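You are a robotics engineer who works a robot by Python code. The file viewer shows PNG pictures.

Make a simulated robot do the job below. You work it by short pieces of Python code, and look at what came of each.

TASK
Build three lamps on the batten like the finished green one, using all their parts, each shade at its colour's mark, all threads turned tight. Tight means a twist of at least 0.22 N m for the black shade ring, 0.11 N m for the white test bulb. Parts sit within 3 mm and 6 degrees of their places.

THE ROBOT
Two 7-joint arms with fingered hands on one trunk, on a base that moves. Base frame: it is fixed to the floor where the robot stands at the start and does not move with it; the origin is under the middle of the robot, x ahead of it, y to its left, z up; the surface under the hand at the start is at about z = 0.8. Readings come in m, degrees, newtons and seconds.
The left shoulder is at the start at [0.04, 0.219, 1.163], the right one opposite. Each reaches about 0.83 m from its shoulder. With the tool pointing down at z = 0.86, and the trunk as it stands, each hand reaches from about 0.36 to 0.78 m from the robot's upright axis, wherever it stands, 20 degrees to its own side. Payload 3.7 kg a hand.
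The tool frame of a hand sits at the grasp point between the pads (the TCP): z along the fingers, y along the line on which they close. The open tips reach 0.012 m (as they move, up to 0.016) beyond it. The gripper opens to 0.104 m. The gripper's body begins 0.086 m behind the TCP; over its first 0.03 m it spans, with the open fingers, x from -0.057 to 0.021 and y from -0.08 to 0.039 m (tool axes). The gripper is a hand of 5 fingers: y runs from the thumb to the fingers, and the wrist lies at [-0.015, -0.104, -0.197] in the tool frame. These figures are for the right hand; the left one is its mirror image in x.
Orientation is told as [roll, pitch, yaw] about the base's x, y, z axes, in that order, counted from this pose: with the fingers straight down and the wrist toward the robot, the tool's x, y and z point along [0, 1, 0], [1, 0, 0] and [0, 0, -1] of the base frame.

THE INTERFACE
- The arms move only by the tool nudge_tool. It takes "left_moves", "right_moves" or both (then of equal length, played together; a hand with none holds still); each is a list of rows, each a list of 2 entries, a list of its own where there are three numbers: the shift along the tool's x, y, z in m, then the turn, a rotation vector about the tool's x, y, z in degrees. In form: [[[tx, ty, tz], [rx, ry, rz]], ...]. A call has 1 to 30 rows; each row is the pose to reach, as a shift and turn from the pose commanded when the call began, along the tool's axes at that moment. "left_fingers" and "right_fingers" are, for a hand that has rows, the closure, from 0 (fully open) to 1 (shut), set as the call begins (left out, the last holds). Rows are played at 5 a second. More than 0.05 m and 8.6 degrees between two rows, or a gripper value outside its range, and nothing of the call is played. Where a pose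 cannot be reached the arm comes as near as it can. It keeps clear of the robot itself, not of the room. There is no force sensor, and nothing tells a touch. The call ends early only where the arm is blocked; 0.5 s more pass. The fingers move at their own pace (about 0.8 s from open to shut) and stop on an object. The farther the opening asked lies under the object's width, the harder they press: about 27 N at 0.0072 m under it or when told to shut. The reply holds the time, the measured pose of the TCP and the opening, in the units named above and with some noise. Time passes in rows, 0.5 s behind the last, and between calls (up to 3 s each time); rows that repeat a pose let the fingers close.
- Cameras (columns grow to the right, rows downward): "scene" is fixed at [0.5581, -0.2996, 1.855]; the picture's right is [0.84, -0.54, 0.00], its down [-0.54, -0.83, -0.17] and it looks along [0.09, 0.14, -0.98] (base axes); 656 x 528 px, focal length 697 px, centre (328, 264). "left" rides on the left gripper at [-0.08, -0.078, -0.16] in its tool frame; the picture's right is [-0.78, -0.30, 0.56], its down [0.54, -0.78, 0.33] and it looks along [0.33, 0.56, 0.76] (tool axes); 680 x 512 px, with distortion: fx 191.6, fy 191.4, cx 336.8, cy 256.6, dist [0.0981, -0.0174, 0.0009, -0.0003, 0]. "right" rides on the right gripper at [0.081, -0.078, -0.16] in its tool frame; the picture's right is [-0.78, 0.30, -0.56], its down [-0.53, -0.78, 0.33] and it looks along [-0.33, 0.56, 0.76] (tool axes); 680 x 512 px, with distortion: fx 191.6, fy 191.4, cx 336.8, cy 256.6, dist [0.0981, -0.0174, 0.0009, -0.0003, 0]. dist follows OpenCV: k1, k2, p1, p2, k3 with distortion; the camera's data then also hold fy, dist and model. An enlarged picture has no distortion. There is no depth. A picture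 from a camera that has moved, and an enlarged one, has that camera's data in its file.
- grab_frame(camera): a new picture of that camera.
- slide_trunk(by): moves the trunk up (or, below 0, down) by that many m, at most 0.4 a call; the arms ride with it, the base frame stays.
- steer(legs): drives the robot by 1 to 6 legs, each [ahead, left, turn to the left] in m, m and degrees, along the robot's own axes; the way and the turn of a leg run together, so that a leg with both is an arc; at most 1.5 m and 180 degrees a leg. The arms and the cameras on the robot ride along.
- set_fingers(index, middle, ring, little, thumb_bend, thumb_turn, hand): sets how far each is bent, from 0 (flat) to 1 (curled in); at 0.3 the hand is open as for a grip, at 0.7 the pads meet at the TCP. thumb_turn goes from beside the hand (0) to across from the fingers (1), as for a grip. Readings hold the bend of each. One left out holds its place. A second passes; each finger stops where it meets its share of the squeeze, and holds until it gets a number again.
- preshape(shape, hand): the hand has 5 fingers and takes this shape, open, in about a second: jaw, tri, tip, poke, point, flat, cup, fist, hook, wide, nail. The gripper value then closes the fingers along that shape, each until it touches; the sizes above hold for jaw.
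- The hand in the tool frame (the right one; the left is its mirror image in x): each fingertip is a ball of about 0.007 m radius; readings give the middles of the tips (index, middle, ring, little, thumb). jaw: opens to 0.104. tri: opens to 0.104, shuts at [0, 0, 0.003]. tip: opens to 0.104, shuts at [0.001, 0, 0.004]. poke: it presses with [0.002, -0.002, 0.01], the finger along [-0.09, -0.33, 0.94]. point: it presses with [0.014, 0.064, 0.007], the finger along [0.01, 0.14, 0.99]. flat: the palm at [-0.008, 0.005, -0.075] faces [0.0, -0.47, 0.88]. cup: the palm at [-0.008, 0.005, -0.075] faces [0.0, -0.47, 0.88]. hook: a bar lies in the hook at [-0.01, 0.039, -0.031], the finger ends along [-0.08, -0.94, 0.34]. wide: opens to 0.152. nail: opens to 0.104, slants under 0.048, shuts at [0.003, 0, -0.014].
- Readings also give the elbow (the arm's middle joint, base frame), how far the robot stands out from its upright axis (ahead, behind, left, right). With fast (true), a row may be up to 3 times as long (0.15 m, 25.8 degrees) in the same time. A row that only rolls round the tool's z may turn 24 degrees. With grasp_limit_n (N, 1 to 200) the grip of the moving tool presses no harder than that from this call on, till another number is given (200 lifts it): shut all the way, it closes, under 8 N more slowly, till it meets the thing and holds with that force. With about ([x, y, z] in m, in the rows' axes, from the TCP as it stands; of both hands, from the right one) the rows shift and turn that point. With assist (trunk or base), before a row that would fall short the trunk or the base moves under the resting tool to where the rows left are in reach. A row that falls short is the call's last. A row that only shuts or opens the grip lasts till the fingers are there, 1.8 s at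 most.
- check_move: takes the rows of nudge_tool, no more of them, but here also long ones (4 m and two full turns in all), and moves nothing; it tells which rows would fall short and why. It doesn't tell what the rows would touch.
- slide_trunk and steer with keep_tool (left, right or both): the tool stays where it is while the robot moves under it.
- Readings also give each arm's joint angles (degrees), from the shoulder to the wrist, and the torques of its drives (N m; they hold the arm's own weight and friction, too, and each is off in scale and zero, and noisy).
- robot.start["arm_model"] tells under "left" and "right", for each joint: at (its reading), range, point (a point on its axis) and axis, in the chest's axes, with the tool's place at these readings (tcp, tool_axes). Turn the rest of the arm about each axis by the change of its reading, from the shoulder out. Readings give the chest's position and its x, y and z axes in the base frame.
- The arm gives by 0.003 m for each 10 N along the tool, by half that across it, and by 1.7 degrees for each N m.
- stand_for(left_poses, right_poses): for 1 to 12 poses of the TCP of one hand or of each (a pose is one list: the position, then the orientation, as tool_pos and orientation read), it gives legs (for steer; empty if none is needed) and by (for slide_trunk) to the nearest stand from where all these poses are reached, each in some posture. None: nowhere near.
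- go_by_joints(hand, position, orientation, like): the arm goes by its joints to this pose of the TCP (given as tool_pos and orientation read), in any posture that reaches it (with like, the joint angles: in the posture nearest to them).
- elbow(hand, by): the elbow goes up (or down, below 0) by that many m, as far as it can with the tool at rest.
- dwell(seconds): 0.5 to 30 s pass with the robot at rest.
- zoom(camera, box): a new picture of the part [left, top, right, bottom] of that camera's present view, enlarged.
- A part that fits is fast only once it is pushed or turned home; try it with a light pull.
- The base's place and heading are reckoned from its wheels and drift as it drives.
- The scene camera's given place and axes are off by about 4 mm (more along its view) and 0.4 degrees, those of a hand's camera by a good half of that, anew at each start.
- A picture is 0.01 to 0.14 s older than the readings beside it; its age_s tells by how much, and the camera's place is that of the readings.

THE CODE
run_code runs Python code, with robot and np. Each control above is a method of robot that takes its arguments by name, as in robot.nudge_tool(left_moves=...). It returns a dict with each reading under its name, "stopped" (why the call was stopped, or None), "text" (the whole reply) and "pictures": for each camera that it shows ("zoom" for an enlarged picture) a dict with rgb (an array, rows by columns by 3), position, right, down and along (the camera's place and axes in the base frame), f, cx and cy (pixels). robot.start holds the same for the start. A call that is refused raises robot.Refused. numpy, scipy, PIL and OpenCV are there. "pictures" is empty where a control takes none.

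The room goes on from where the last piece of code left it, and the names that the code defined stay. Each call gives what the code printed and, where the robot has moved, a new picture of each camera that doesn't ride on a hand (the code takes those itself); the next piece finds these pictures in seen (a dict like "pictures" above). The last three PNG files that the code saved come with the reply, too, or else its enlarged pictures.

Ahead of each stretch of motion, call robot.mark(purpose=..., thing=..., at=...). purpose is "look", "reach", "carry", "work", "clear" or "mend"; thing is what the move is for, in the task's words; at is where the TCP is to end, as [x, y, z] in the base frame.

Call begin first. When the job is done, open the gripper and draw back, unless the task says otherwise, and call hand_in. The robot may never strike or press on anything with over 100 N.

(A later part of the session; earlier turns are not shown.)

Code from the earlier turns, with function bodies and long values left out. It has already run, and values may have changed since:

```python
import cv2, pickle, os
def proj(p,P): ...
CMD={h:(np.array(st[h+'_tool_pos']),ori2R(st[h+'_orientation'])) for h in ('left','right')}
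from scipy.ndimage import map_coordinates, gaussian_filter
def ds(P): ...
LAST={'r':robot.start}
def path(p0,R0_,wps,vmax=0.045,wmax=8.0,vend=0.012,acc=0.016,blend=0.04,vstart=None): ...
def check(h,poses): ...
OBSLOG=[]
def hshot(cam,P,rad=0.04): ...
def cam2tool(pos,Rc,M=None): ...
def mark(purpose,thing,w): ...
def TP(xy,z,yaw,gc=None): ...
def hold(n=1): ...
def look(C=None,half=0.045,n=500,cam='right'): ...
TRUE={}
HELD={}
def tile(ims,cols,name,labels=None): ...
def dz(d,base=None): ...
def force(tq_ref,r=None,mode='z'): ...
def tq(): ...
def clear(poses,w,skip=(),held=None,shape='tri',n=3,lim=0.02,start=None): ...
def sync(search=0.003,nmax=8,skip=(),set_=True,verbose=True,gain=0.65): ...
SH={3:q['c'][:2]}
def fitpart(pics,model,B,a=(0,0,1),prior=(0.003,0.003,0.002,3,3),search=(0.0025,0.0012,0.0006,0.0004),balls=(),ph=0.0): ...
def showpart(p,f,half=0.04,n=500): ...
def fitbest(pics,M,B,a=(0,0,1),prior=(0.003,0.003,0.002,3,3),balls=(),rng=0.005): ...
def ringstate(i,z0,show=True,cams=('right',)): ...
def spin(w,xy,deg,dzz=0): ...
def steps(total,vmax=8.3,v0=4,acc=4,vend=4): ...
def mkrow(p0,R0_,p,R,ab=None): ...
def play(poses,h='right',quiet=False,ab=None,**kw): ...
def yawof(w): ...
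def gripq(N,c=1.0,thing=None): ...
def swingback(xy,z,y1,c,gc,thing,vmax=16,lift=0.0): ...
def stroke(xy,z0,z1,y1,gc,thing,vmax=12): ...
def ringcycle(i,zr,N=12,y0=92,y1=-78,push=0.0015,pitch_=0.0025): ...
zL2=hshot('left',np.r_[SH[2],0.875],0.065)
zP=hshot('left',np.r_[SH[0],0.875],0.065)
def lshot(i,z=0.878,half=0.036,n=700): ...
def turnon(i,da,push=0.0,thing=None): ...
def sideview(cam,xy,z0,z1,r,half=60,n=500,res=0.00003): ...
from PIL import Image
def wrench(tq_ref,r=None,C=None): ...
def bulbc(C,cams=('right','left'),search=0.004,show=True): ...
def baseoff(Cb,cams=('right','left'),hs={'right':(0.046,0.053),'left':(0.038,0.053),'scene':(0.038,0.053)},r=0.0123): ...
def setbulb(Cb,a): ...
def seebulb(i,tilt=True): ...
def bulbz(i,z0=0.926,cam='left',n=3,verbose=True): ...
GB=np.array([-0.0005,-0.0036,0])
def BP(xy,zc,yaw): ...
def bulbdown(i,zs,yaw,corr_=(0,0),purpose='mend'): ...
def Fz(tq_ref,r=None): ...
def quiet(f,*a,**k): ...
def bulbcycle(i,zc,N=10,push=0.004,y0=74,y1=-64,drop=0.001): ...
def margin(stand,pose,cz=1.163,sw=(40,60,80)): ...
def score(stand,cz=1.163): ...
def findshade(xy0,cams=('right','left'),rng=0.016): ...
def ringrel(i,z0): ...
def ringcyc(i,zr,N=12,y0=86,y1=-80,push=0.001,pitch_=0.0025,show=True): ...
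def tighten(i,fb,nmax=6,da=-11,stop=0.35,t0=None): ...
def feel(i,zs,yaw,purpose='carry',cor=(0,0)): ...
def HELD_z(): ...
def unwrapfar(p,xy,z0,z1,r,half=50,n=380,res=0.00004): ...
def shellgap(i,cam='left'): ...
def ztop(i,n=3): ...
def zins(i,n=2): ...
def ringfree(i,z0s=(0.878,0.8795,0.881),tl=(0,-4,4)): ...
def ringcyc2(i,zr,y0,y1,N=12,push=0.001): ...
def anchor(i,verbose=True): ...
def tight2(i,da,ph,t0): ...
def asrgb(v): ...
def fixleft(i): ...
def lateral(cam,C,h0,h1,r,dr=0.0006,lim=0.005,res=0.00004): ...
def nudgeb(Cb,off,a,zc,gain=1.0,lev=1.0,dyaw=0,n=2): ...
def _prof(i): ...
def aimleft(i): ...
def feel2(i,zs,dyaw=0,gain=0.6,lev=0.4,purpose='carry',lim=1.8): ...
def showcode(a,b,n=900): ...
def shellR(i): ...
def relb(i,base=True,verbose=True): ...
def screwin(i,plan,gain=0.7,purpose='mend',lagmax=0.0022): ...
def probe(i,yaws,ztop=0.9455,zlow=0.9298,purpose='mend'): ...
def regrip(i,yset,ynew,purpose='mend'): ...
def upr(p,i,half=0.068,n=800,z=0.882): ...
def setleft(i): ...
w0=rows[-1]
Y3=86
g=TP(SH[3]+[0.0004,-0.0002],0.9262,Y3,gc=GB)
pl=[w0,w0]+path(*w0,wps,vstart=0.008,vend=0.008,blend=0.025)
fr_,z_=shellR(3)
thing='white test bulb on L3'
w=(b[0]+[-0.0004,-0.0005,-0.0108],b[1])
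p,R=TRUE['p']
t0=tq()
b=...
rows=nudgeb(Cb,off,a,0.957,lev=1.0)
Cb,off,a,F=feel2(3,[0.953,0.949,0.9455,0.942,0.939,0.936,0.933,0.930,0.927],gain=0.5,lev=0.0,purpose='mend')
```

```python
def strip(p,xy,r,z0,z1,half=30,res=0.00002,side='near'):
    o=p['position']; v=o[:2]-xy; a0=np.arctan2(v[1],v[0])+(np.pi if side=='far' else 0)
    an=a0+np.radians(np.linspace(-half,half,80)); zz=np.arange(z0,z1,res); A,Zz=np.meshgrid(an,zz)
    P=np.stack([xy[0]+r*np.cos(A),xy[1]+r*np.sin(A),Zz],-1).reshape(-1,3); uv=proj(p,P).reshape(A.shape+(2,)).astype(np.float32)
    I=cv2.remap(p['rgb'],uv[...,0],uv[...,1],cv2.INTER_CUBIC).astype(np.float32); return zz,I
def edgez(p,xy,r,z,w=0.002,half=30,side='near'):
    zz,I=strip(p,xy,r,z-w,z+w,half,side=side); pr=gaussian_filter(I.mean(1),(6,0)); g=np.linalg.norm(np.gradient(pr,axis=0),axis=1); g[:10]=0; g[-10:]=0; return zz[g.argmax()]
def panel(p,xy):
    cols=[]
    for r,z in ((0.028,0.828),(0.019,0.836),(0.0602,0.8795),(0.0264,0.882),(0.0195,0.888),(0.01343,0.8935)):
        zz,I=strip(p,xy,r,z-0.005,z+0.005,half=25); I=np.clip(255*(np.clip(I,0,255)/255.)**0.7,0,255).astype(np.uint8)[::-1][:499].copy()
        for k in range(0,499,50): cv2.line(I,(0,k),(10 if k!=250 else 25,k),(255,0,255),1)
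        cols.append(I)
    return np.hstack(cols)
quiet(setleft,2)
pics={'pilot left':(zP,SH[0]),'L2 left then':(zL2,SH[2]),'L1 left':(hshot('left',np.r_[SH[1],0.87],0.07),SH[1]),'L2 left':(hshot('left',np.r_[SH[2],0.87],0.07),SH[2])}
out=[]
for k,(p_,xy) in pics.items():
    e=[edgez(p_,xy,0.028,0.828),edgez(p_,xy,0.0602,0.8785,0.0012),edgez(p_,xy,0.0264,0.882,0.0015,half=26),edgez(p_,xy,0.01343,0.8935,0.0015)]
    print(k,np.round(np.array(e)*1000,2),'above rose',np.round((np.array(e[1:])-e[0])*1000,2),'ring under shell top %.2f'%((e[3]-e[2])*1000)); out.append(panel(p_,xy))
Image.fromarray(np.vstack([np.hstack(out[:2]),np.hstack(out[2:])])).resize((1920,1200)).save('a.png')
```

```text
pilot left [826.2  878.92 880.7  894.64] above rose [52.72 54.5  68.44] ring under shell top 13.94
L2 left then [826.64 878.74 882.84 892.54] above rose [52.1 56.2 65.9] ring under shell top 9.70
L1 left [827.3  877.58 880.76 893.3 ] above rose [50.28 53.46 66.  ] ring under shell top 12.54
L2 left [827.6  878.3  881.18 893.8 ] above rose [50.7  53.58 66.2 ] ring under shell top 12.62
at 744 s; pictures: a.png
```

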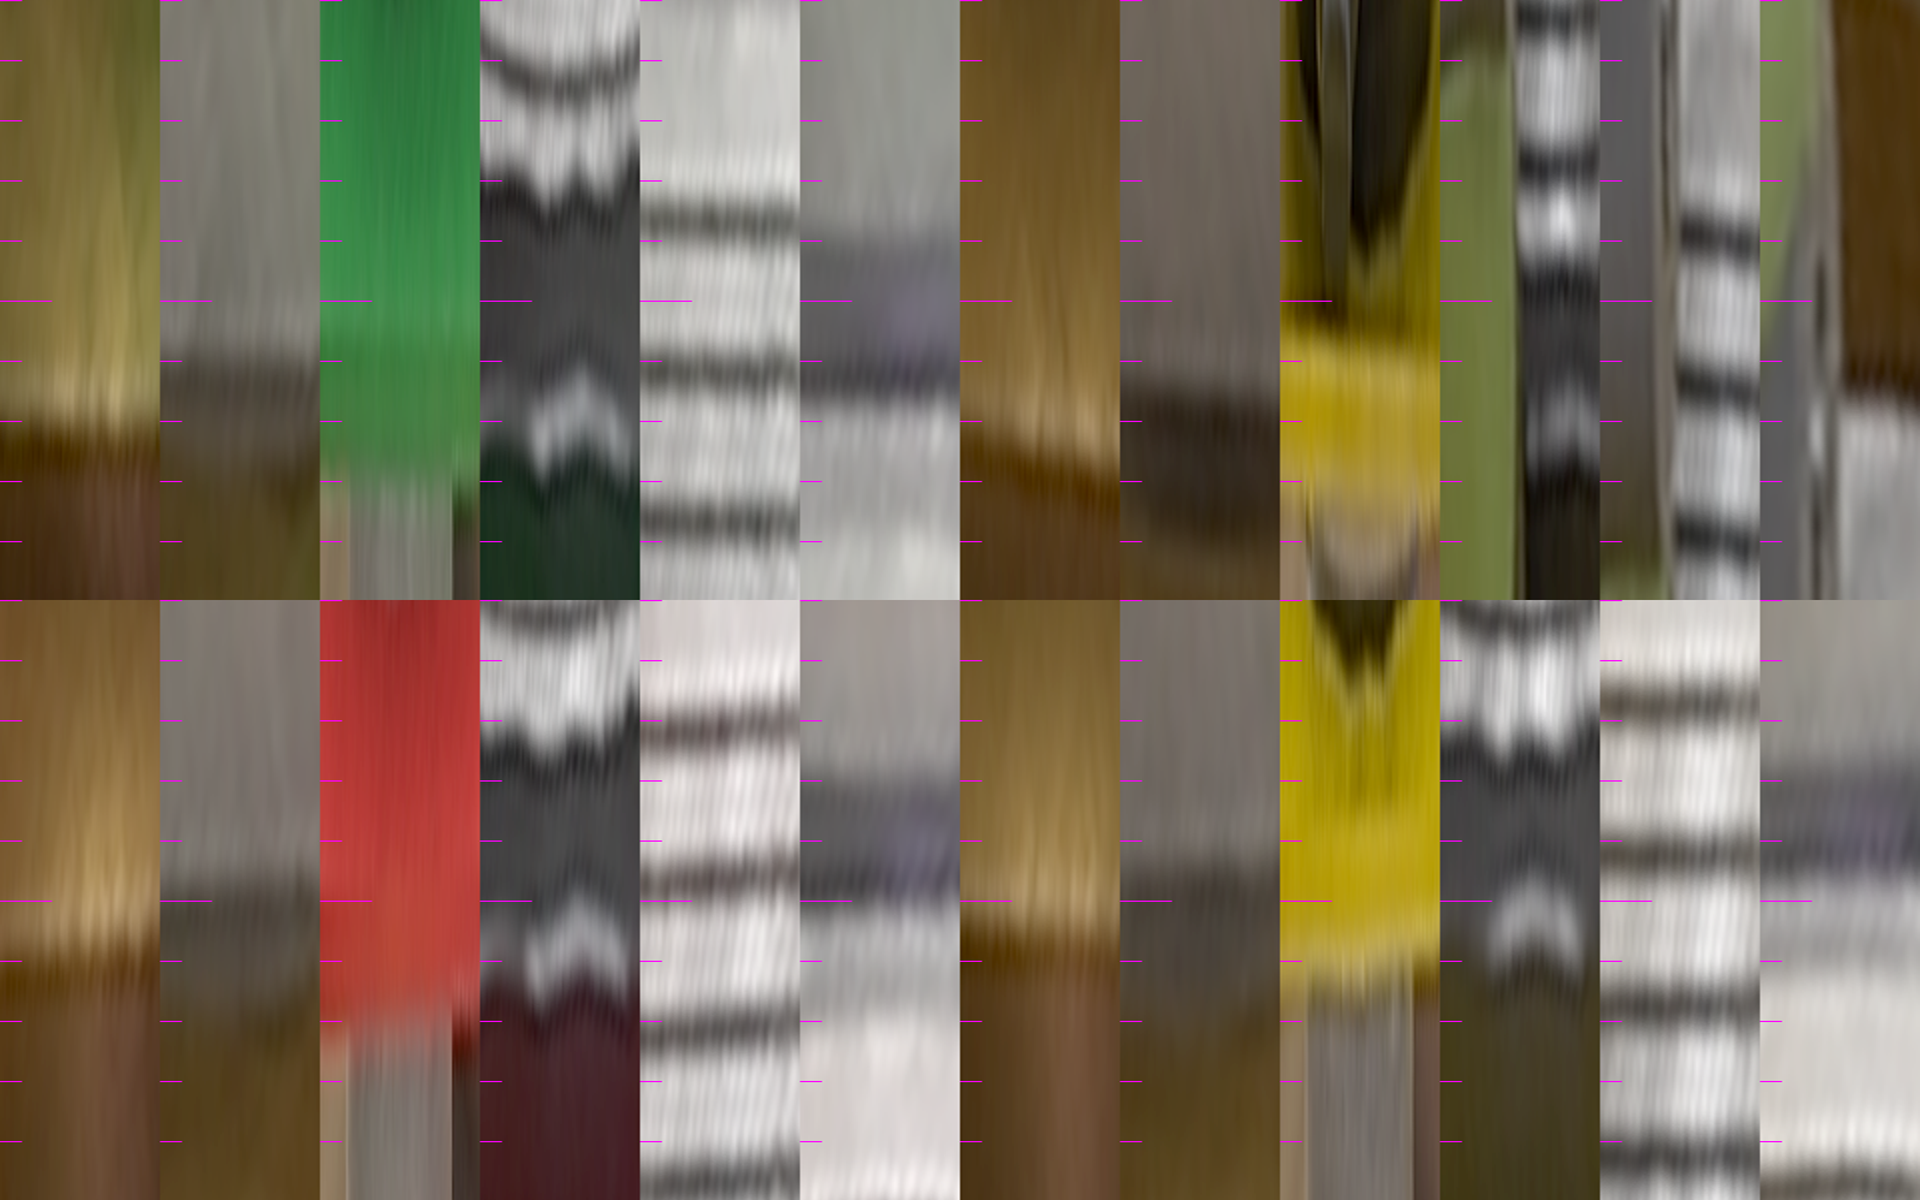

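```python
quiet(setleft,3); Cb,off,a,ims=relb(3,base=False); mark('mend',thing,BP(SH[3],0.9435,Y3-25))
play(nudgeb(Cb,off,a,0.9565,gain=0.6,lev=0,dyaw=-25,n=5),quiet=True); Cb,off,a,ims=relb(3)
play(nudgeb(Cb,off,a,0.950,gain=0.7,lev=0.5,n=2),quiet=True); Cb,off,a,ims=relb(3)
play(nudgeb(Cb,off,a,0.9432,gain=0.6,lev=0,n=3),quiet=True); Cb,off,a,ims=relb(3,base=False); print(LAST['r']['right_opening'],LAST['r']['right_fingertips'])
tile([look(Cb-[0,0,0.04],0.04,600)[1]['rgb'],look(Cb-[0,0,0.04],0.045,600,'left')[1]['rgb']],2,'a.png')
```

```text
z 0.9267 centre off [ 0.48 -0.85] tip off [ 0.14 -1.35] tilt [0.4 0.6]  | C [0.39 0.88] B [] along -0.11 vs -0.43 inl 0.97 0.90
z 0.9574 centre off [ 0.85 -0.05] tip off [ 1.76 -0.47] tilt [-1.1  0.5] seen | C [-0.51  0.47] B [-0.74  1.26] along 0.73 vs 0.70 inl 0.96 0.91
z 0.9494 centre off [ 0.01 -0.54] tip off [ 0.13 -1.23] tilt [-0.1  0.8] seen | C [0.41 0.47] B [0.78 1.09] along -0.28 vs -0.27 inl 0.97 0.96
z 0.9443 centre off [-0.59 -0.72] tip off [-1.38 -0.7 ] tilt [ 0.9 -0. ]  | C [1.01 0.29] B [] along -0.40 vs -0.88 inl 0.97 0.87
0.037 [[0.0085, 0.0237, 0.0041], [-0.0086, 0.025, 0.0039], [-0.0251, -0.0053, -0.0655], [-0.0371, -0.0046, -0.0702], [-0.0003, -0.0279, 0.0032]]
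at 747 s; pictures: scene, a.png
```

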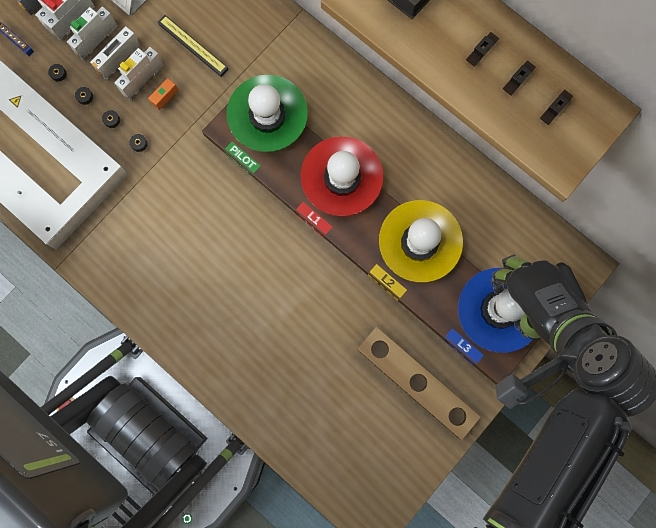

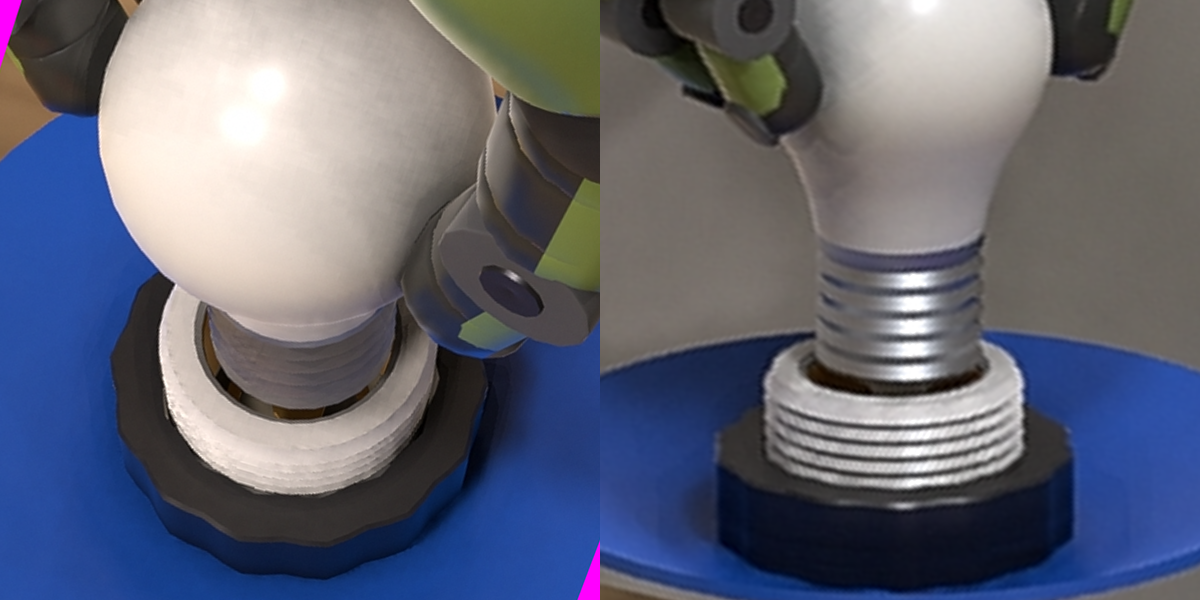

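```python
play(nudgeb(Cb,off,a,0.9428,gain=0.7,lev=0,n=1),quiet=True); Cb,off,a,ims=relb(3,base=False)
r=play(hold(2),fingers=0.53,quiet=True); print(r['right_opening'],r['right_fingertips'])
quiet(setleft,3)
for z0 in (0.938,0.931,0.924):
    try: bulbz(3,z0,n=1)
    except Exception as e: print(z0,e)
tile([look(np.r_[SH[3],0.905],0.045,600)[1]['rgb'],look(np.r_[SH[3],0.915],0.05,600,'left')[1]['rgb']],2,'a.png')
```

```text
z 0.9424 centre off [ 0.57 -0.7 ] tip off [-0.3  -0.65] tilt [ 1.  -0.1]  | C [0.17 0.89] B [] along 0.19 vs 0.13 inl 0.96 0.87
0.0487 [[0.0076, 0.0307, 0.0028], [-0.0093, 0.0318, 0.0044], [-0.0251, -0.007, -0.0561], [-0.0368, -0.008, -0.063], [0.0008, -0.0317, 0.0032]]
L3 bulb z 0.93809 +-0.00000 lateral 0.94 mm rms 0.14
L3 bulb z 0.92891 +-0.00000 lateral -3.55 mm rms 0.15
L3 bulb z 0.92355 +-0.00000 lateral 0.28 mm rms 0.07
at 750 s; pictures: scene, a.png
```

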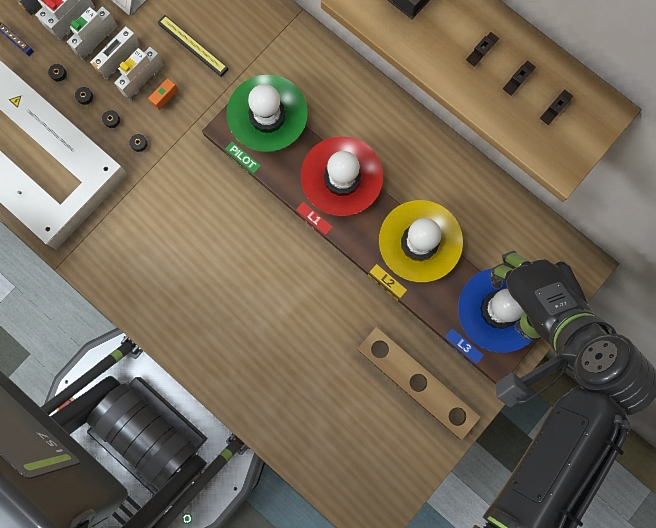

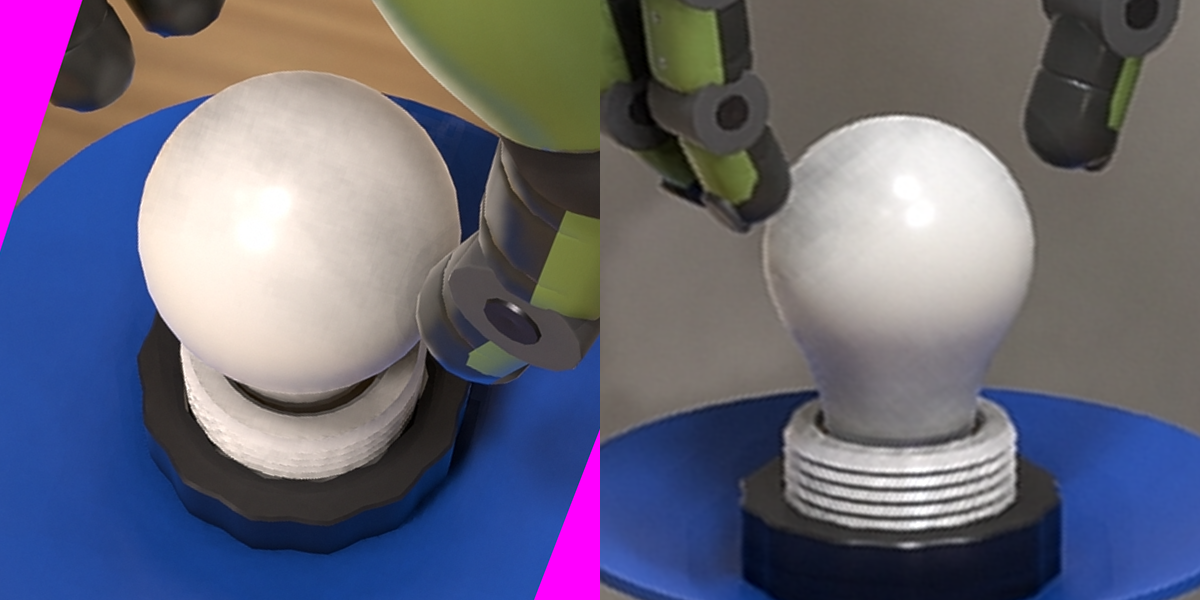

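```python
for z in (0.947,0.935):
    for y0,y1 in ((100,-60),(110,-70),(120,-80)):
        rows=[TP(SH[3],z,y,gc=GB) for y in np.linspace(61,y0,4)]+[TP(SH[3],z,y,gc=GB) for y in np.linspace(y0,y1,22)]
        print(z,y0,y1,check('right',rows)[:120],clear(rows,0.045,skip=('L3','table','bulbL3'),lim=0.04))
rows=[TP(SH[3],z,y,gc=GB) for z,y in ((0.96,65),(0.99,75),(1.03,85),(1.04,95),(0.99,100),(0.95,100))]; print(check('right',rows),clear(rows,0.045,skip=('L3','table','bulbL3'),lim=0.04))
```

```text
0.947 100 -60 every row is in reach {'shelf': 15}
0.947 110 -70 right hand would fall short: row 4, 5, 6 (row 4: the arm is stretched; short by 0.001 m and 13.0 degrees; another postur {'shelf': 3}
0.947 120 -80 right hand would fall short: row 3, 4, 5, 6, 7 (row 3: the arm is stretched; short by 0.001 m and 3.0 degrees; another p {'shelf': 0}
0.935 100 -60 right hand would fall short: row 4, 5 (row 4: the arm is stretched; short by 0.001 m and 3.0 degrees; another posture of {'shelf': 23}
0.935 110 -70 right hand would fall short: row 4, 5, 6 (row 4: the arm is stretched; short by 0.001 m and 13.0 degrees; another postur {'shelf': 14}
0.935 120 -80 right hand would fall short: row 3, 4, 5, 6, 7 (row 3: joint 4 at its end (1 is at the shoulder); short by 0.002 m and 3 {'shelf': 12}
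right hand would fall short: row 5, 6 (row 5: the arm is stretched; short by 0.025 m and 3.0 degrees; no clear posture reaches the last pose from here; it does with the base 0.1 m ahead and 0.0 to the left; it does with the tool turned by [-5.0, -14.0, 0.0] degrees about the base axes; with assist the robot looks for a place from which the rows are in reach) {'shelf': 24}
at 750 s; pictures: scene
```

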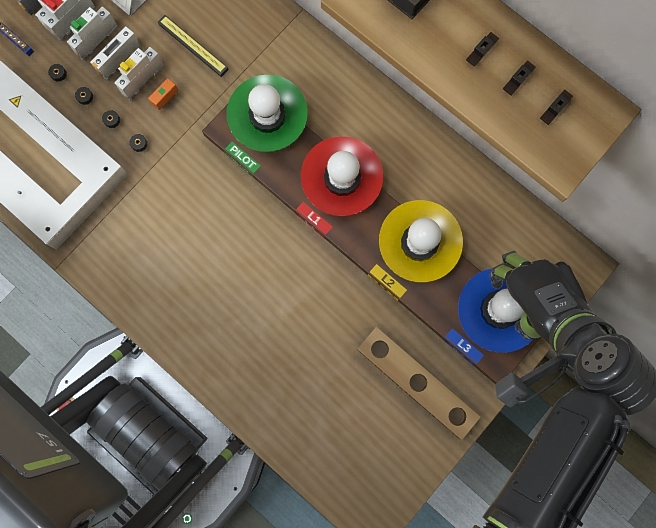

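```python
g=TP(SH[3],0.9265,61,gc=GB); b=CMD['right']; fr_,z_=shellR(3); p,R=TRUE['p']; e=fr_['B'][:2]-(p+R@GB)[:2]; print(e,p[2],b[0][2])
w=(np.r_[b[0][:2]+0.6*e,b[0][2]+(0.9265-p[2])],b[1]); mark('mend',thing,w)
play([((b[0]*2+w[0])/3,b[1]),((b[0]+w[0]*3)/4,b[1]),w],fingers=0.42,quiet=True); gripq(10); HELD.update(C=np.array([GB[0],GB[1],0.002]),a=np.array([0,0,-1.]))
Cb,off,a,ims=relb(3,base=False); setbulb(Cb,np.array([0,0,1.]))
rows=nudgeb(Cb,off,a,0.958,gain=0.6,lev=0,n=3); top=spin(rows[-1],SH[3],25,0.06); rows+=path(*rows[-1],[top],vstart=0.015,vend=0.012); print(check('right',rows),clear(rows,0.045,skip=('L3','table','bulbL3'),lim=0.04))
mark('mend',thing,top); play(rows,quiet=True); sync(set_=False); p,R=TRUE['p']; print(np.round(((p+R@HELD['C'])[:2]-SH[3])*1000,1))
b=CMD['right']; e=SH[3]-(p+R@HELD['C'])[:2]; w=(b[0]+np.r_[0.6*e,-0.062],b[1]); rows=[(b[0]+np.r_[0.6*e,-d_],b[1]) for d_ in (0.004,0.014,0.028,0.042,0.054,0.061)]
mark('mend',thing,rows[-1]); play(rows,quiet=True); Cb,off,a,ims=relb(3); setbulb(Cb,a); tile(ims,1,'b.png')
```

```text
[0.0005 0.0008] 0.9446395677557519 0.9443317117591216
z 0.9241 centre off [0.02 0.93] tip off [0.49 1.73] tilt [-0.5 -0.9]  | C [-0.64 -0.81] B [] along 0.94 vs 0.49 inl 0.96 0.89
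centre in tool mm [ 0.53 -2.48  2.74] axis in tool [-0.32  1.01]
every row is in reach {'shelf': 38}
locate right lab3:0.3 screwR:0.2 lab2:0.2 lab1:0.1 pbulb:0.1 labP:0.2 shift [-0.3 -0.5  0.7] [-0.03 -0.06 -0.02] sd 0.47
true [ 0.8164 -0.34    1.0214] [ -0.3   -1.13 101.92] minus cmd mm [-0.38  1.44  1.28] deg [ 0.07  0.02 -0.04]
[-1.5  0.6]
z 0.9561 centre off [0.05 0.54] tip off [0.6 0.7] tilt [-0.6 -0.2] seen | C [-0.42 -0.25] B [-0.82  0.11] along 0.64 vs 0.48 inl 0.97 0.93
centre in tool mm [ 1.68 -1.24  3.95] axis in tool [0.33 1.02]
at 756 s; pictures: scene, b.png
```

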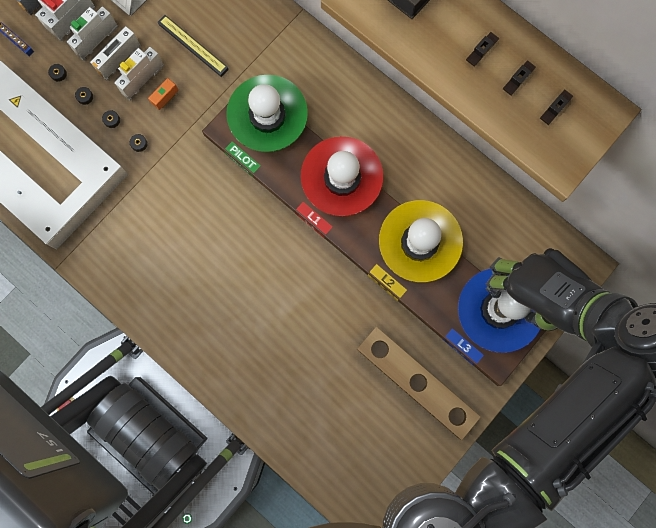

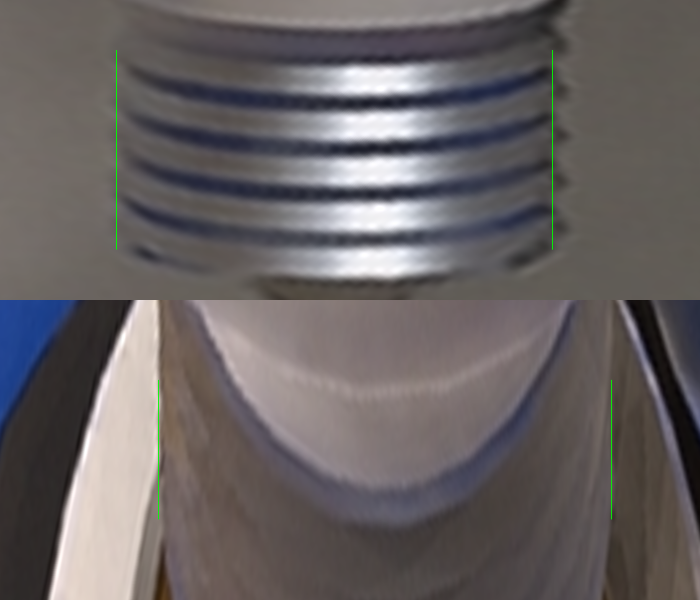

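```python
play(nudgeb(Cb,off,a,0.950,gain=0.7,lev=0.5,n=2),quiet=True); Cb,off,a,ims=relb(3)
play(nudgeb(Cb,off,a,0.9440,gain=0.6,lev=0,n=2),quiet=True); Cb,off,a,ims=relb(3,base=False)
def helix(i,Cb,off,a,y1,z1,purpose='mend',gain=0.5):
    b=CMD['right']; pt,Rt=TRUE['p']; c=b[0]+b[1]@HELD['C']; A=steps(y1-yawof(b),vmax=8.3); o_=off*gain*(abs(off).max()<0.003); rows=[]
    for a_ in A:
        w=spin(b,c[:2],a_,(z1-Cb[2])*a_/A[-1]); rows.append((w[0]-np.r_[o_*min(1,3*a_/A[-1]),0],w[1]))
    c_=check('right',rows); assert 'every row' in c_,c_
    mark(purpose,'white test bulb on L%d'%i,rows[-1]); r=play(rows,quiet=True); T=np.array(r['right_fingertips'])
    print('to yaw %d asked %.4f j7 %.2f thumb x %.1f'%(y1,z1,tq()[6],T[4,0]*1000),end=' '); return relb(i,base=False)[:3]
Cb,off,a=helix(3,Cb,off,a,-60,0.9407); TE=tq()
t0=tq(); b=CMD['right']; play([dz(-0.0025,b)],quiet=True); print('push Fz %.1f'%Fz(t0),end=' '); Cb,off,a,ims=relb(3,base=False)
tile([look(Cb-[0,0,0.03],0.04,600)[1]['rgb'],look(Cb-[0,0,0.03],0.045,600,'left')[1]['rgb']],2,'a.png')
```

```text
z 0.9501 centre off [ 0.6  -0.43] tip off [ 0.89 -0.58] tilt [-0.3  0.2] seen | C [-0.08  0.74] B [-0.14  1.04] along -0.12 vs -0.02 inl 0.96 0.98
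z 0.9449 centre off [ 0.19 -0.45] tip off [ 0.75 -0.23] tilt [-0.6 -0.2]  | C [0.21 0.4 ] B [] along -0.29 vs -0.27 inl 0.96 0.96
to yaw -60 asked 0.9407 j7 0.07 thumb x -1.0 z 0.9407 centre off [-2.38 -1.62] tip off [-2.41 -2.  ] tilt [0.  0.4]  | C [2.72 2.49] B [] along 1.78 vs 1.51 inl 0.97 0.96
push Fz -0.2 z 0.9377 centre off [-2.17 -1.81] tip off [-2.21 -2.15] tilt [0.  0.4]  | C [2.75 2.26] B [] along 1.88 vs 1.72 inl 0.97 0.97
at 762 s; pictures: scene, a.png
```

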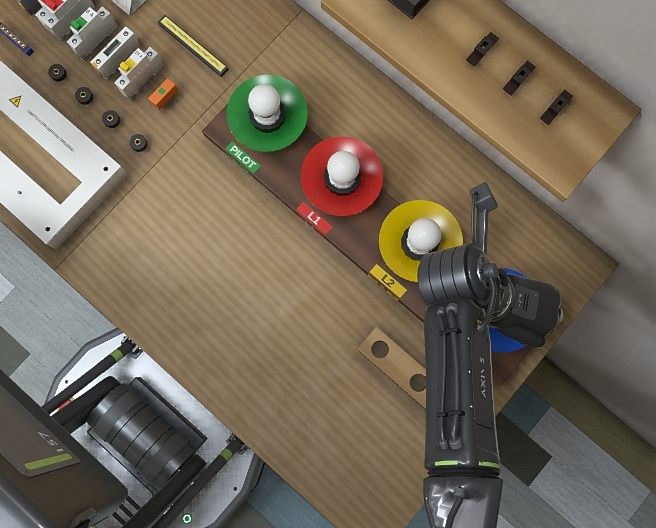

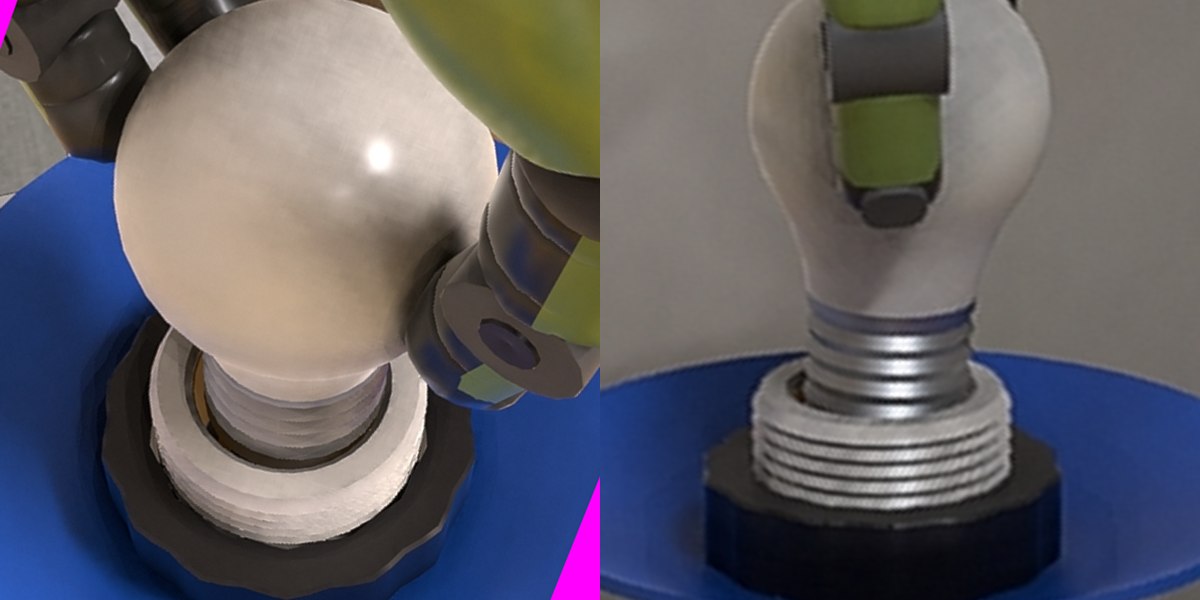

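```python
def recentre(off0,R0_,off1,R1_):
    A=(R1_-R0_)[:2,:2]; d=np.linalg.solve(A,off1-off0); HELD['C']=HELD['C']+np.r_[d,0]; print('centre in tool now',np.round(HELD['C']*1000,1))
R1_=CMD['right'][1]; R0_=spin(CMD['right'],SH[3],146)[1]; recentre(np.array([0.0001,-0.0002]),R0_,off,R1_)
Cb,off,a=helix(3,Cb,off,a,86,0.9412,gain=1.0)
Cb,off,a=helix(3,Cb,off,a,-60,0.9374,gain=0.6); print('Fz vs free %.1f'%Fz(TE))
t0=tq(); b=CMD['right']; play([dz(-0.0025,b)],quiet=True); print('push Fz %.1f'%Fz(t0),end=' '); Cb,off,a,ims=relb(3,base=False)
tile([look(Cb-[0,0,0.03],0.04,600)[1]['rgb'],look(Cb-[0,0,0.03],0.045,600,'left')[1]['rgb']],2,'a.png')
```

```text
centre in tool now [ 0.2 -1.1  4. ]
to yaw 86 asked 0.9412 j7 0.10 thumb x -0.8 z 0.9408 centre off [-0.52  0.26] tip off [-0.22  0.49] tilt [-0.3 -0.3]  | C [ 0.14 -0.57] B [] along -0.02 vs -0.07 inl 0.97 0.93
to yaw -60 asked 0.9374 j7 0.04 thumb x -0.8 z 0.9380 centre off [-0.8  -0.64] tip off [-0.66 -1.14] tilt [-0.2  0.6]  | C [0.94 0.86] B [] along 0.92 vs 0.62 inl 0.97 0.96
Fz vs free -0.8
push Fz -0.0 z 0.9354 centre off [-0.86  0.03] tip off [-0.83 -0.55] tilt [-0.   0.7]  | C [0.38 0.97] B [] along 0.71 vs -0.05 inl 0.97 0.80
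at 771 s; pictures: scene, a.png
```

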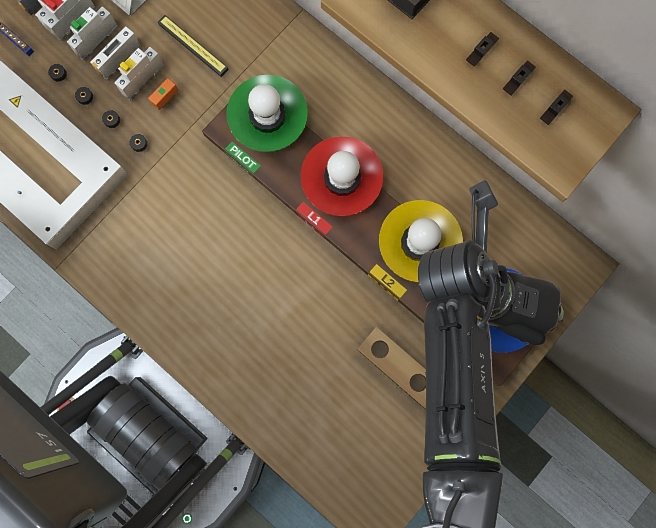

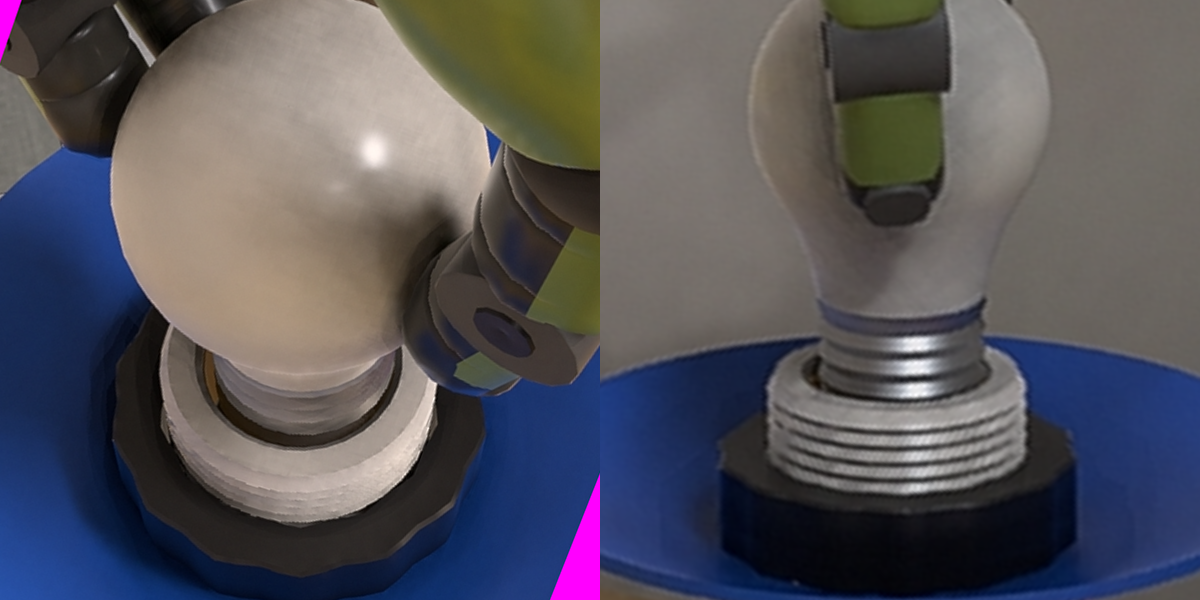

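```python
for za,zb in ((0.9382,0.9342),(0.9346,0.9308),(0.9312,0.9275)):
    Cb,off,a=helix(3,Cb,off,a,86,za,gain=0.4)
    Cb,off,a=helix(3,Cb,off,a,-60,zb,gain=0.5); F0_=Fz(TE); z0=Cb[2]
    t0=tq(); b=CMD['right']; play([dz(-0.0022,b)],quiet=True); F=Fz(t0); print('vs free %.1f push Fz %.1f'%(F0_,F),end=' '); Cb,off,a,ims=relb(3,base=False)
    if z0-Cb[2]<0.001 or F>1.8: print('HOLDS'); break
tile([look(Cb-[0,0,0.03],0.04,600)[1]['rgb'],look(Cb-[0,0,0.03],0.045,600,'left')[1]['rgb']],2,'a.png')
```

```text
to yaw 86 asked 0.9382 j7 0.19 thumb x 0.6 z 0.9368 centre off [0.36 0.09] tip off [0.6  0.27] tilt [-0.3 -0.2]  | C [-0.23  0.27] B [] along 0.72 vs 0.27 inl 0.96 0.79
to yaw -60 asked 0.9342 j7 0.09 thumb x -0.4 z 0.9353 centre off [ 0.07 -0.29] tip off [ 0.15 -0.43] tilt [-0.1  0.2]  | C [ 0.2  -0.08] B [] along 0.17 vs 0.30 inl 0.97 0.91
vs free -1.1 push Fz -0.5 z 0.9334 centre off [-0.33  0.57] tip off [-0.29  0.28] tilt [-0.   0.3]  | C [-0.36  0.41] B [] along 0.08 vs -0.57 inl 0.97 0.89
to yaw 86 asked 0.9346 j7 0.08 thumb x -0.4 z 0.9344 centre off [ 0.54 -0.61] tip off [ 0.81 -0.66] tilt [-0.3  0.1]  | C [0.14 0.79] B [] along -0.01 vs -0.22 inl 0.97 0.84
to yaw -60 asked 0.9308 j7 0.17 thumb x -0.4 z 0.9298 centre off [-0.56 -0.23] tip off [-0.53 -0.6 ] tilt [-0.   0.4]  | C [0.44 0.62] B [] along 0.64 vs 0.22 inl 0.97 0.89
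vs free -0.8 push Fz -0.3 z 0.9279 centre off [-1.11 -0.2 ] tip off [-1.13 -0.64] tilt [0.  0.5]  | C [0.64 1.27] B [] along 1.30 vs 0.19 inl 0.97 0.93
to yaw 86 asked 0.9312 j7 0.16 thumb x -0.4 z 0.9297 centre off [ 1.24 -0.27] tip off [ 1.55 -0.13] tilt [-0.4 -0.2]  | C [-0.55  1.19] B [] along 0.78 vs 0.45 inl 0.97 0.86
to yaw -60 asked 0.9275 j7 0.18 thumb x -0.4 z 0.9290 centre off [-1.4   0.25] tip off [-1.26 -0.04] tilt [-0.2  0.3]  | C [0.54 1.52] B [] along 0.58 vs -0.28 inl 0.97 0.85
vs free -0.6 push Fz 0.6 z 0.9258 centre off [-0.93 -0.59] tip off [-0.76 -0.78] tilt [-0.2  0.2]  | C [0.99 0.99] B [] along 0.87 vs 0.57 inl 0.97 0.94
at 799 s; pictures: scene, a.png
```

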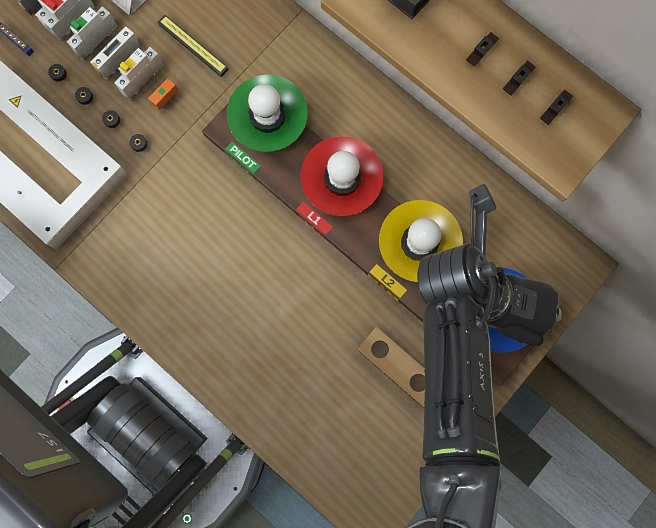

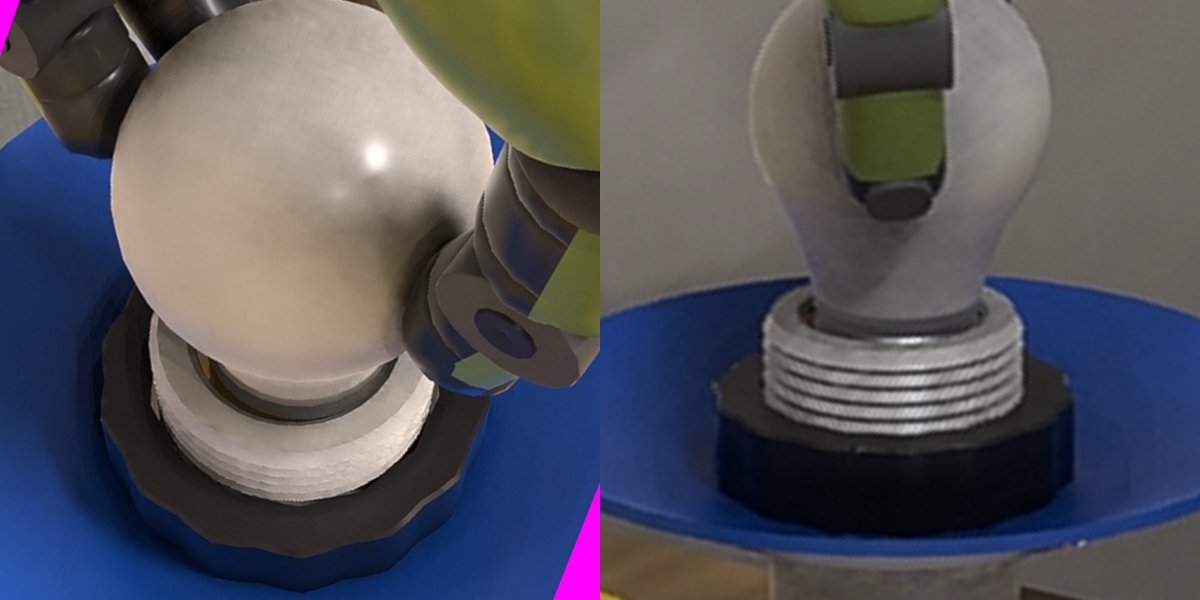

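```python
for o in OBSLOG:
    if o['cam']=='right' and o['t']<620:
        p_,R_=cam2tool(o['pos'],o['Rc']); c=o['cmd']; d=ds(p_)
        if abs(d[0]-0.69)<0.012 and 0.835<c[0][2]<0.90 and (o['t']<150 or 395<o['t']<470):
            m=o.get('meas'); print('t %.1f s %.3f z true %.4f meas %.4f cmd %.4f diff %.1f lat %s yaw %.0f'%(o['t'],d[1],p_[2],m[0][2] if m else 0,c[0][2],(p_[2]-c[0][2])*1000,np.round((p_-c[0])[:2]*1000,1),yawof(c)))
```

```text
t 19.4 s -0.260 z true 0.8645 meas 0.8654 cmd 0.8655 diff -1.0 lat [0.1 0.5] yaw -25
t 21.3 s -0.261 z true 0.8364 meas 0.8371 cmd 0.8353 diff 1.1 lat [0.6 0.3] yaw -25
t 31.6 s -0.408 z true 0.8655 meas 0.8659 cmd 0.8654 diff 0.1 lat [1.1 1.5] yaw -30
t 44.2 s -0.553 z true 0.8652 meas 0.8663 cmd 0.8645 diff 0.8 lat [-1.2  1.7] yaw -30
t 55.2 s -0.556 z true 0.8708 meas 0.8716 cmd 0.8708 diff -0.0 lat [-2.6  0.7] yaw -30
t 56.0 s -0.556 z true 0.8721 meas 0.8711 cmd 0.8712 diff 0.9 lat [ 0.6 -0.4] yaw -30
t 58.3 s -0.556 z true 0.8515 meas 0.8527 cmd 0.8515 diff -0.0 lat [ 0.9 -0.1] yaw -30
t 59.1 s -0.556 z true 0.8502 meas 0.8517 cmd 0.8465 diff 3.7 lat [1.2 0. ] yaw -30
t 59.9 s -0.556 z true 0.8531 meas 0.8550 cmd 0.8545 diff -1.4 lat [ 0.9 -0.1] yaw -30
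t 60.8 s -0.556 z true 0.8724 meas 0.8731 cmd 0.8730 diff -0.7 lat [1.8 0. ] yaw -30
t 62.7 s -0.555 z true 0.8479 meas 0.8496 cmd 0.8375 diff 10.4 lat [2.3 0.5] yaw -30
t 63.7 s -0.555 z true 0.8543 meas 0.8555 cmd 0.8555 diff -1.3 lat [1.9 0.2] yaw -30
t 66.7 s -0.554 z true 0.8939 meas 0.8944 cmd 0.8934 diff 0.5 lat [0.8 0.5] yaw -30
t 75.5 s -0.407 z true 0.8757 meas 0.8776 cmd 0.8753 diff 0.4 lat [ 0.9 -0.4] yaw 25
t 77.3 s -0.406 z true 0.8541 meas 0.8531 cmd 0.8519 diff 2.2 lat [0.5 0.6] yaw 25
t 89.5 s -0.258 z true 0.8750 meas 0.8773 cmd 0.8752 diff -0.2 lat [1.8 1.3] yaw 50
t 91.1 s -0.258 z true 0.8538 meas 0.8536 cmd 0.8514 diff 2.4 lat [-0.4  0.3] yaw 50
t 104.5 s -0.407 z true 0.8980 meas 0.8986 cmd 0.8979 diff 0.1 lat [-0.7  0.6] yaw -10
t 106.0 s -0.407 z true 0.8733 meas 0.8739 cmd 0.8744 diff -1.1 lat [-0.1  0.1] yaw -10
t 107.1 s -0.407 z true 0.8702 meas 0.8716 cmd 0.8644 diff 5.8 lat [0.6 0.6] yaw -10
t 108.0 s -0.406 z true 0.8775 meas 0.8775 cmd 0.8774 diff 0.1 lat [-0.   0.6] yaw -10
t 110.5 s -0.406 z true 0.8875 meas 0.8880 cmd 0.8879 diff -0.3 lat [-0.3  1. ] yaw -10
t 120.1 s -0.556 z true 0.8975 meas 0.8983 cmd 0.8978 diff -0.3 lat [ 1.3 -0.4] yaw -10
t 120.1 s -0.555 z true 0.8982 meas 0.8983 cmd 0.8975 diff 0.7 lat [-0.4  0.7] yaw -10
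t 121.9 s -0.554 z true 0.8713 meas 0.8709 cmd 0.8696 diff 1.7 lat [-0.1  0.6] yaw -10
t 133.7 s -0.557 z true 0.8928 meas 0.8937 cmd 0.8936 diff -0.7 lat [3.4 0.3] yaw 10
t 134.3 s -0.554 z true 0.8924 meas 0.8929 cmd 0.8916 diff 0.8 lat [-1.5  0.6] yaw 10
t 135.7 s -0.555 z true 0.8804 meas 0.8799 cmd 0.8781 diff 2.3 lat [-0.4  0.1] yaw 10
t 136.7 s -0.555 z true 0.8771 meas 0.8774 cmd 0.8681 diff 9.0 lat [ 0.1 -0.3] yaw 10
t 137.6 s -0.555 z true 0.8787 meas 0.8785 cmd 0.8826 diff -3.9 lat [-0.3 -0.4] yaw 10
t 148.9 s -0.407 z true 0.8963 meas 0.8976 cmd 0.8946 diff 1.7 lat [-0.7  1.2] yaw -10
t 399.4 s -0.557 z true 0.8891 meas 0.8909 cmd 0.8861 diff 3.1 lat [ 0.9 -1. ] yaw -78
t 403.3 s -0.552 z true 0.8903 meas 0.8914 cmd 0.8905 diff -0.2 lat [-0.7  0.4] yaw 86
t 408.5 s -0.559 z true 0.8895 meas 0.8899 cmd 0.8882 diff 1.2 lat [ 0.6 -0.7] yaw -80
t 412.5 s -0.554 z true 0.8898 meas 0.8906 cmd 0.8894 diff 0.4 lat [ 0.4 -1.2] yaw 86
t 417.7 s -0.558 z true 0.8887 meas 0.8886 cmd 0.8875 diff 1.2 lat [ 1.  -0.8] yaw -80
t 421.0 s -0.551 z true 0.8881 meas 0.8881 cmd 0.8884 diff -0.3 lat [-0.7  0.9] yaw 86
t 425.6 s -0.560 z true 0.8875 meas 0.8875 cmd 0.8861 diff 1.5 lat [ 0.5 -1.6] yaw -80
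t 428.9 s -0.553 z true 0.8871 meas 0.8879 cmd 0.8871 diff -0.0 lat [ 0.1 -0.8] yaw 86
t 433.9 s -0.557 z true 0.8869 meas 0.8873 cmd 0.8849 diff 2.0 lat [2.  0.7] yaw -80
t 437.4 s -0.553 z true 0.8863 meas 0.8866 cmd 0.8861 diff 0.2 lat [-0.8 -0.7] yaw 86
t 442.0 s -0.559 z true 0.8850 meas 0.8860 cmd 0.8841 diff 1.0 lat [ 0.7 -1.5] yaw -80
t 445.3 s -0.552 z true 0.8855 meas 0.8853 cmd 0.8856 diff -0.1 lat [1.1 0.5] yaw 86
t 450.4 s -0.559 z true 0.8843 meas 0.8837 cmd 0.8834 diff 0.9 lat [ 1.3 -0.7] yaw -80
t 453.7 s -0.551 z true 0.8849 meas 0.8855 cmd 0.8844 diff 0.6 lat [-1.3  1.1] yaw 86
t 458.3 s -0.560 z true 0.8830 meas 0.8838 cmd 0.8826 diff 0.4 lat [ 1.1 -1.5] yaw -80
t 461.6 s -0.552 z true 0.8845 meas 0.8854 cmd 0.8834 diff 1.1 lat [ 0.1 -0.1] yaw 86
t 464.7 s -0.557 z true 0.8823 meas 0.8829 cmd 0.8831 diff -0.8 lat [ 0.2 -0.4] yaw -14
t 465.5 s -0.556 z true 0.8829 meas 0.8828 cmd 0.8831 diff -0.2 lat [0.3 0.3] yaw -25
t 466.6 s -0.557 z true 0.8822 meas 0.8827 cmd 0.8831 diff -0.9 lat [0.9 0.1] yaw -36
t 467.5 s -0.558 z true 0.8814 meas 0.8827 cmd 0.8831 diff -1.7 lat [ 0.9 -0.3] yaw -47
t 468.4 s -0.558 z true 0.8820 meas 0.8827 cmd 0.8831 diff -1.1 lat [1.4 0.3] yaw -58
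t 469.6 s -0.558 z true 0.8819 meas 0.8827 cmd 0.8831 diff -1.1 lat [ 1.6 -0.1] yaw -69
at 799 s; pictures: none, as the robot has not moved
```

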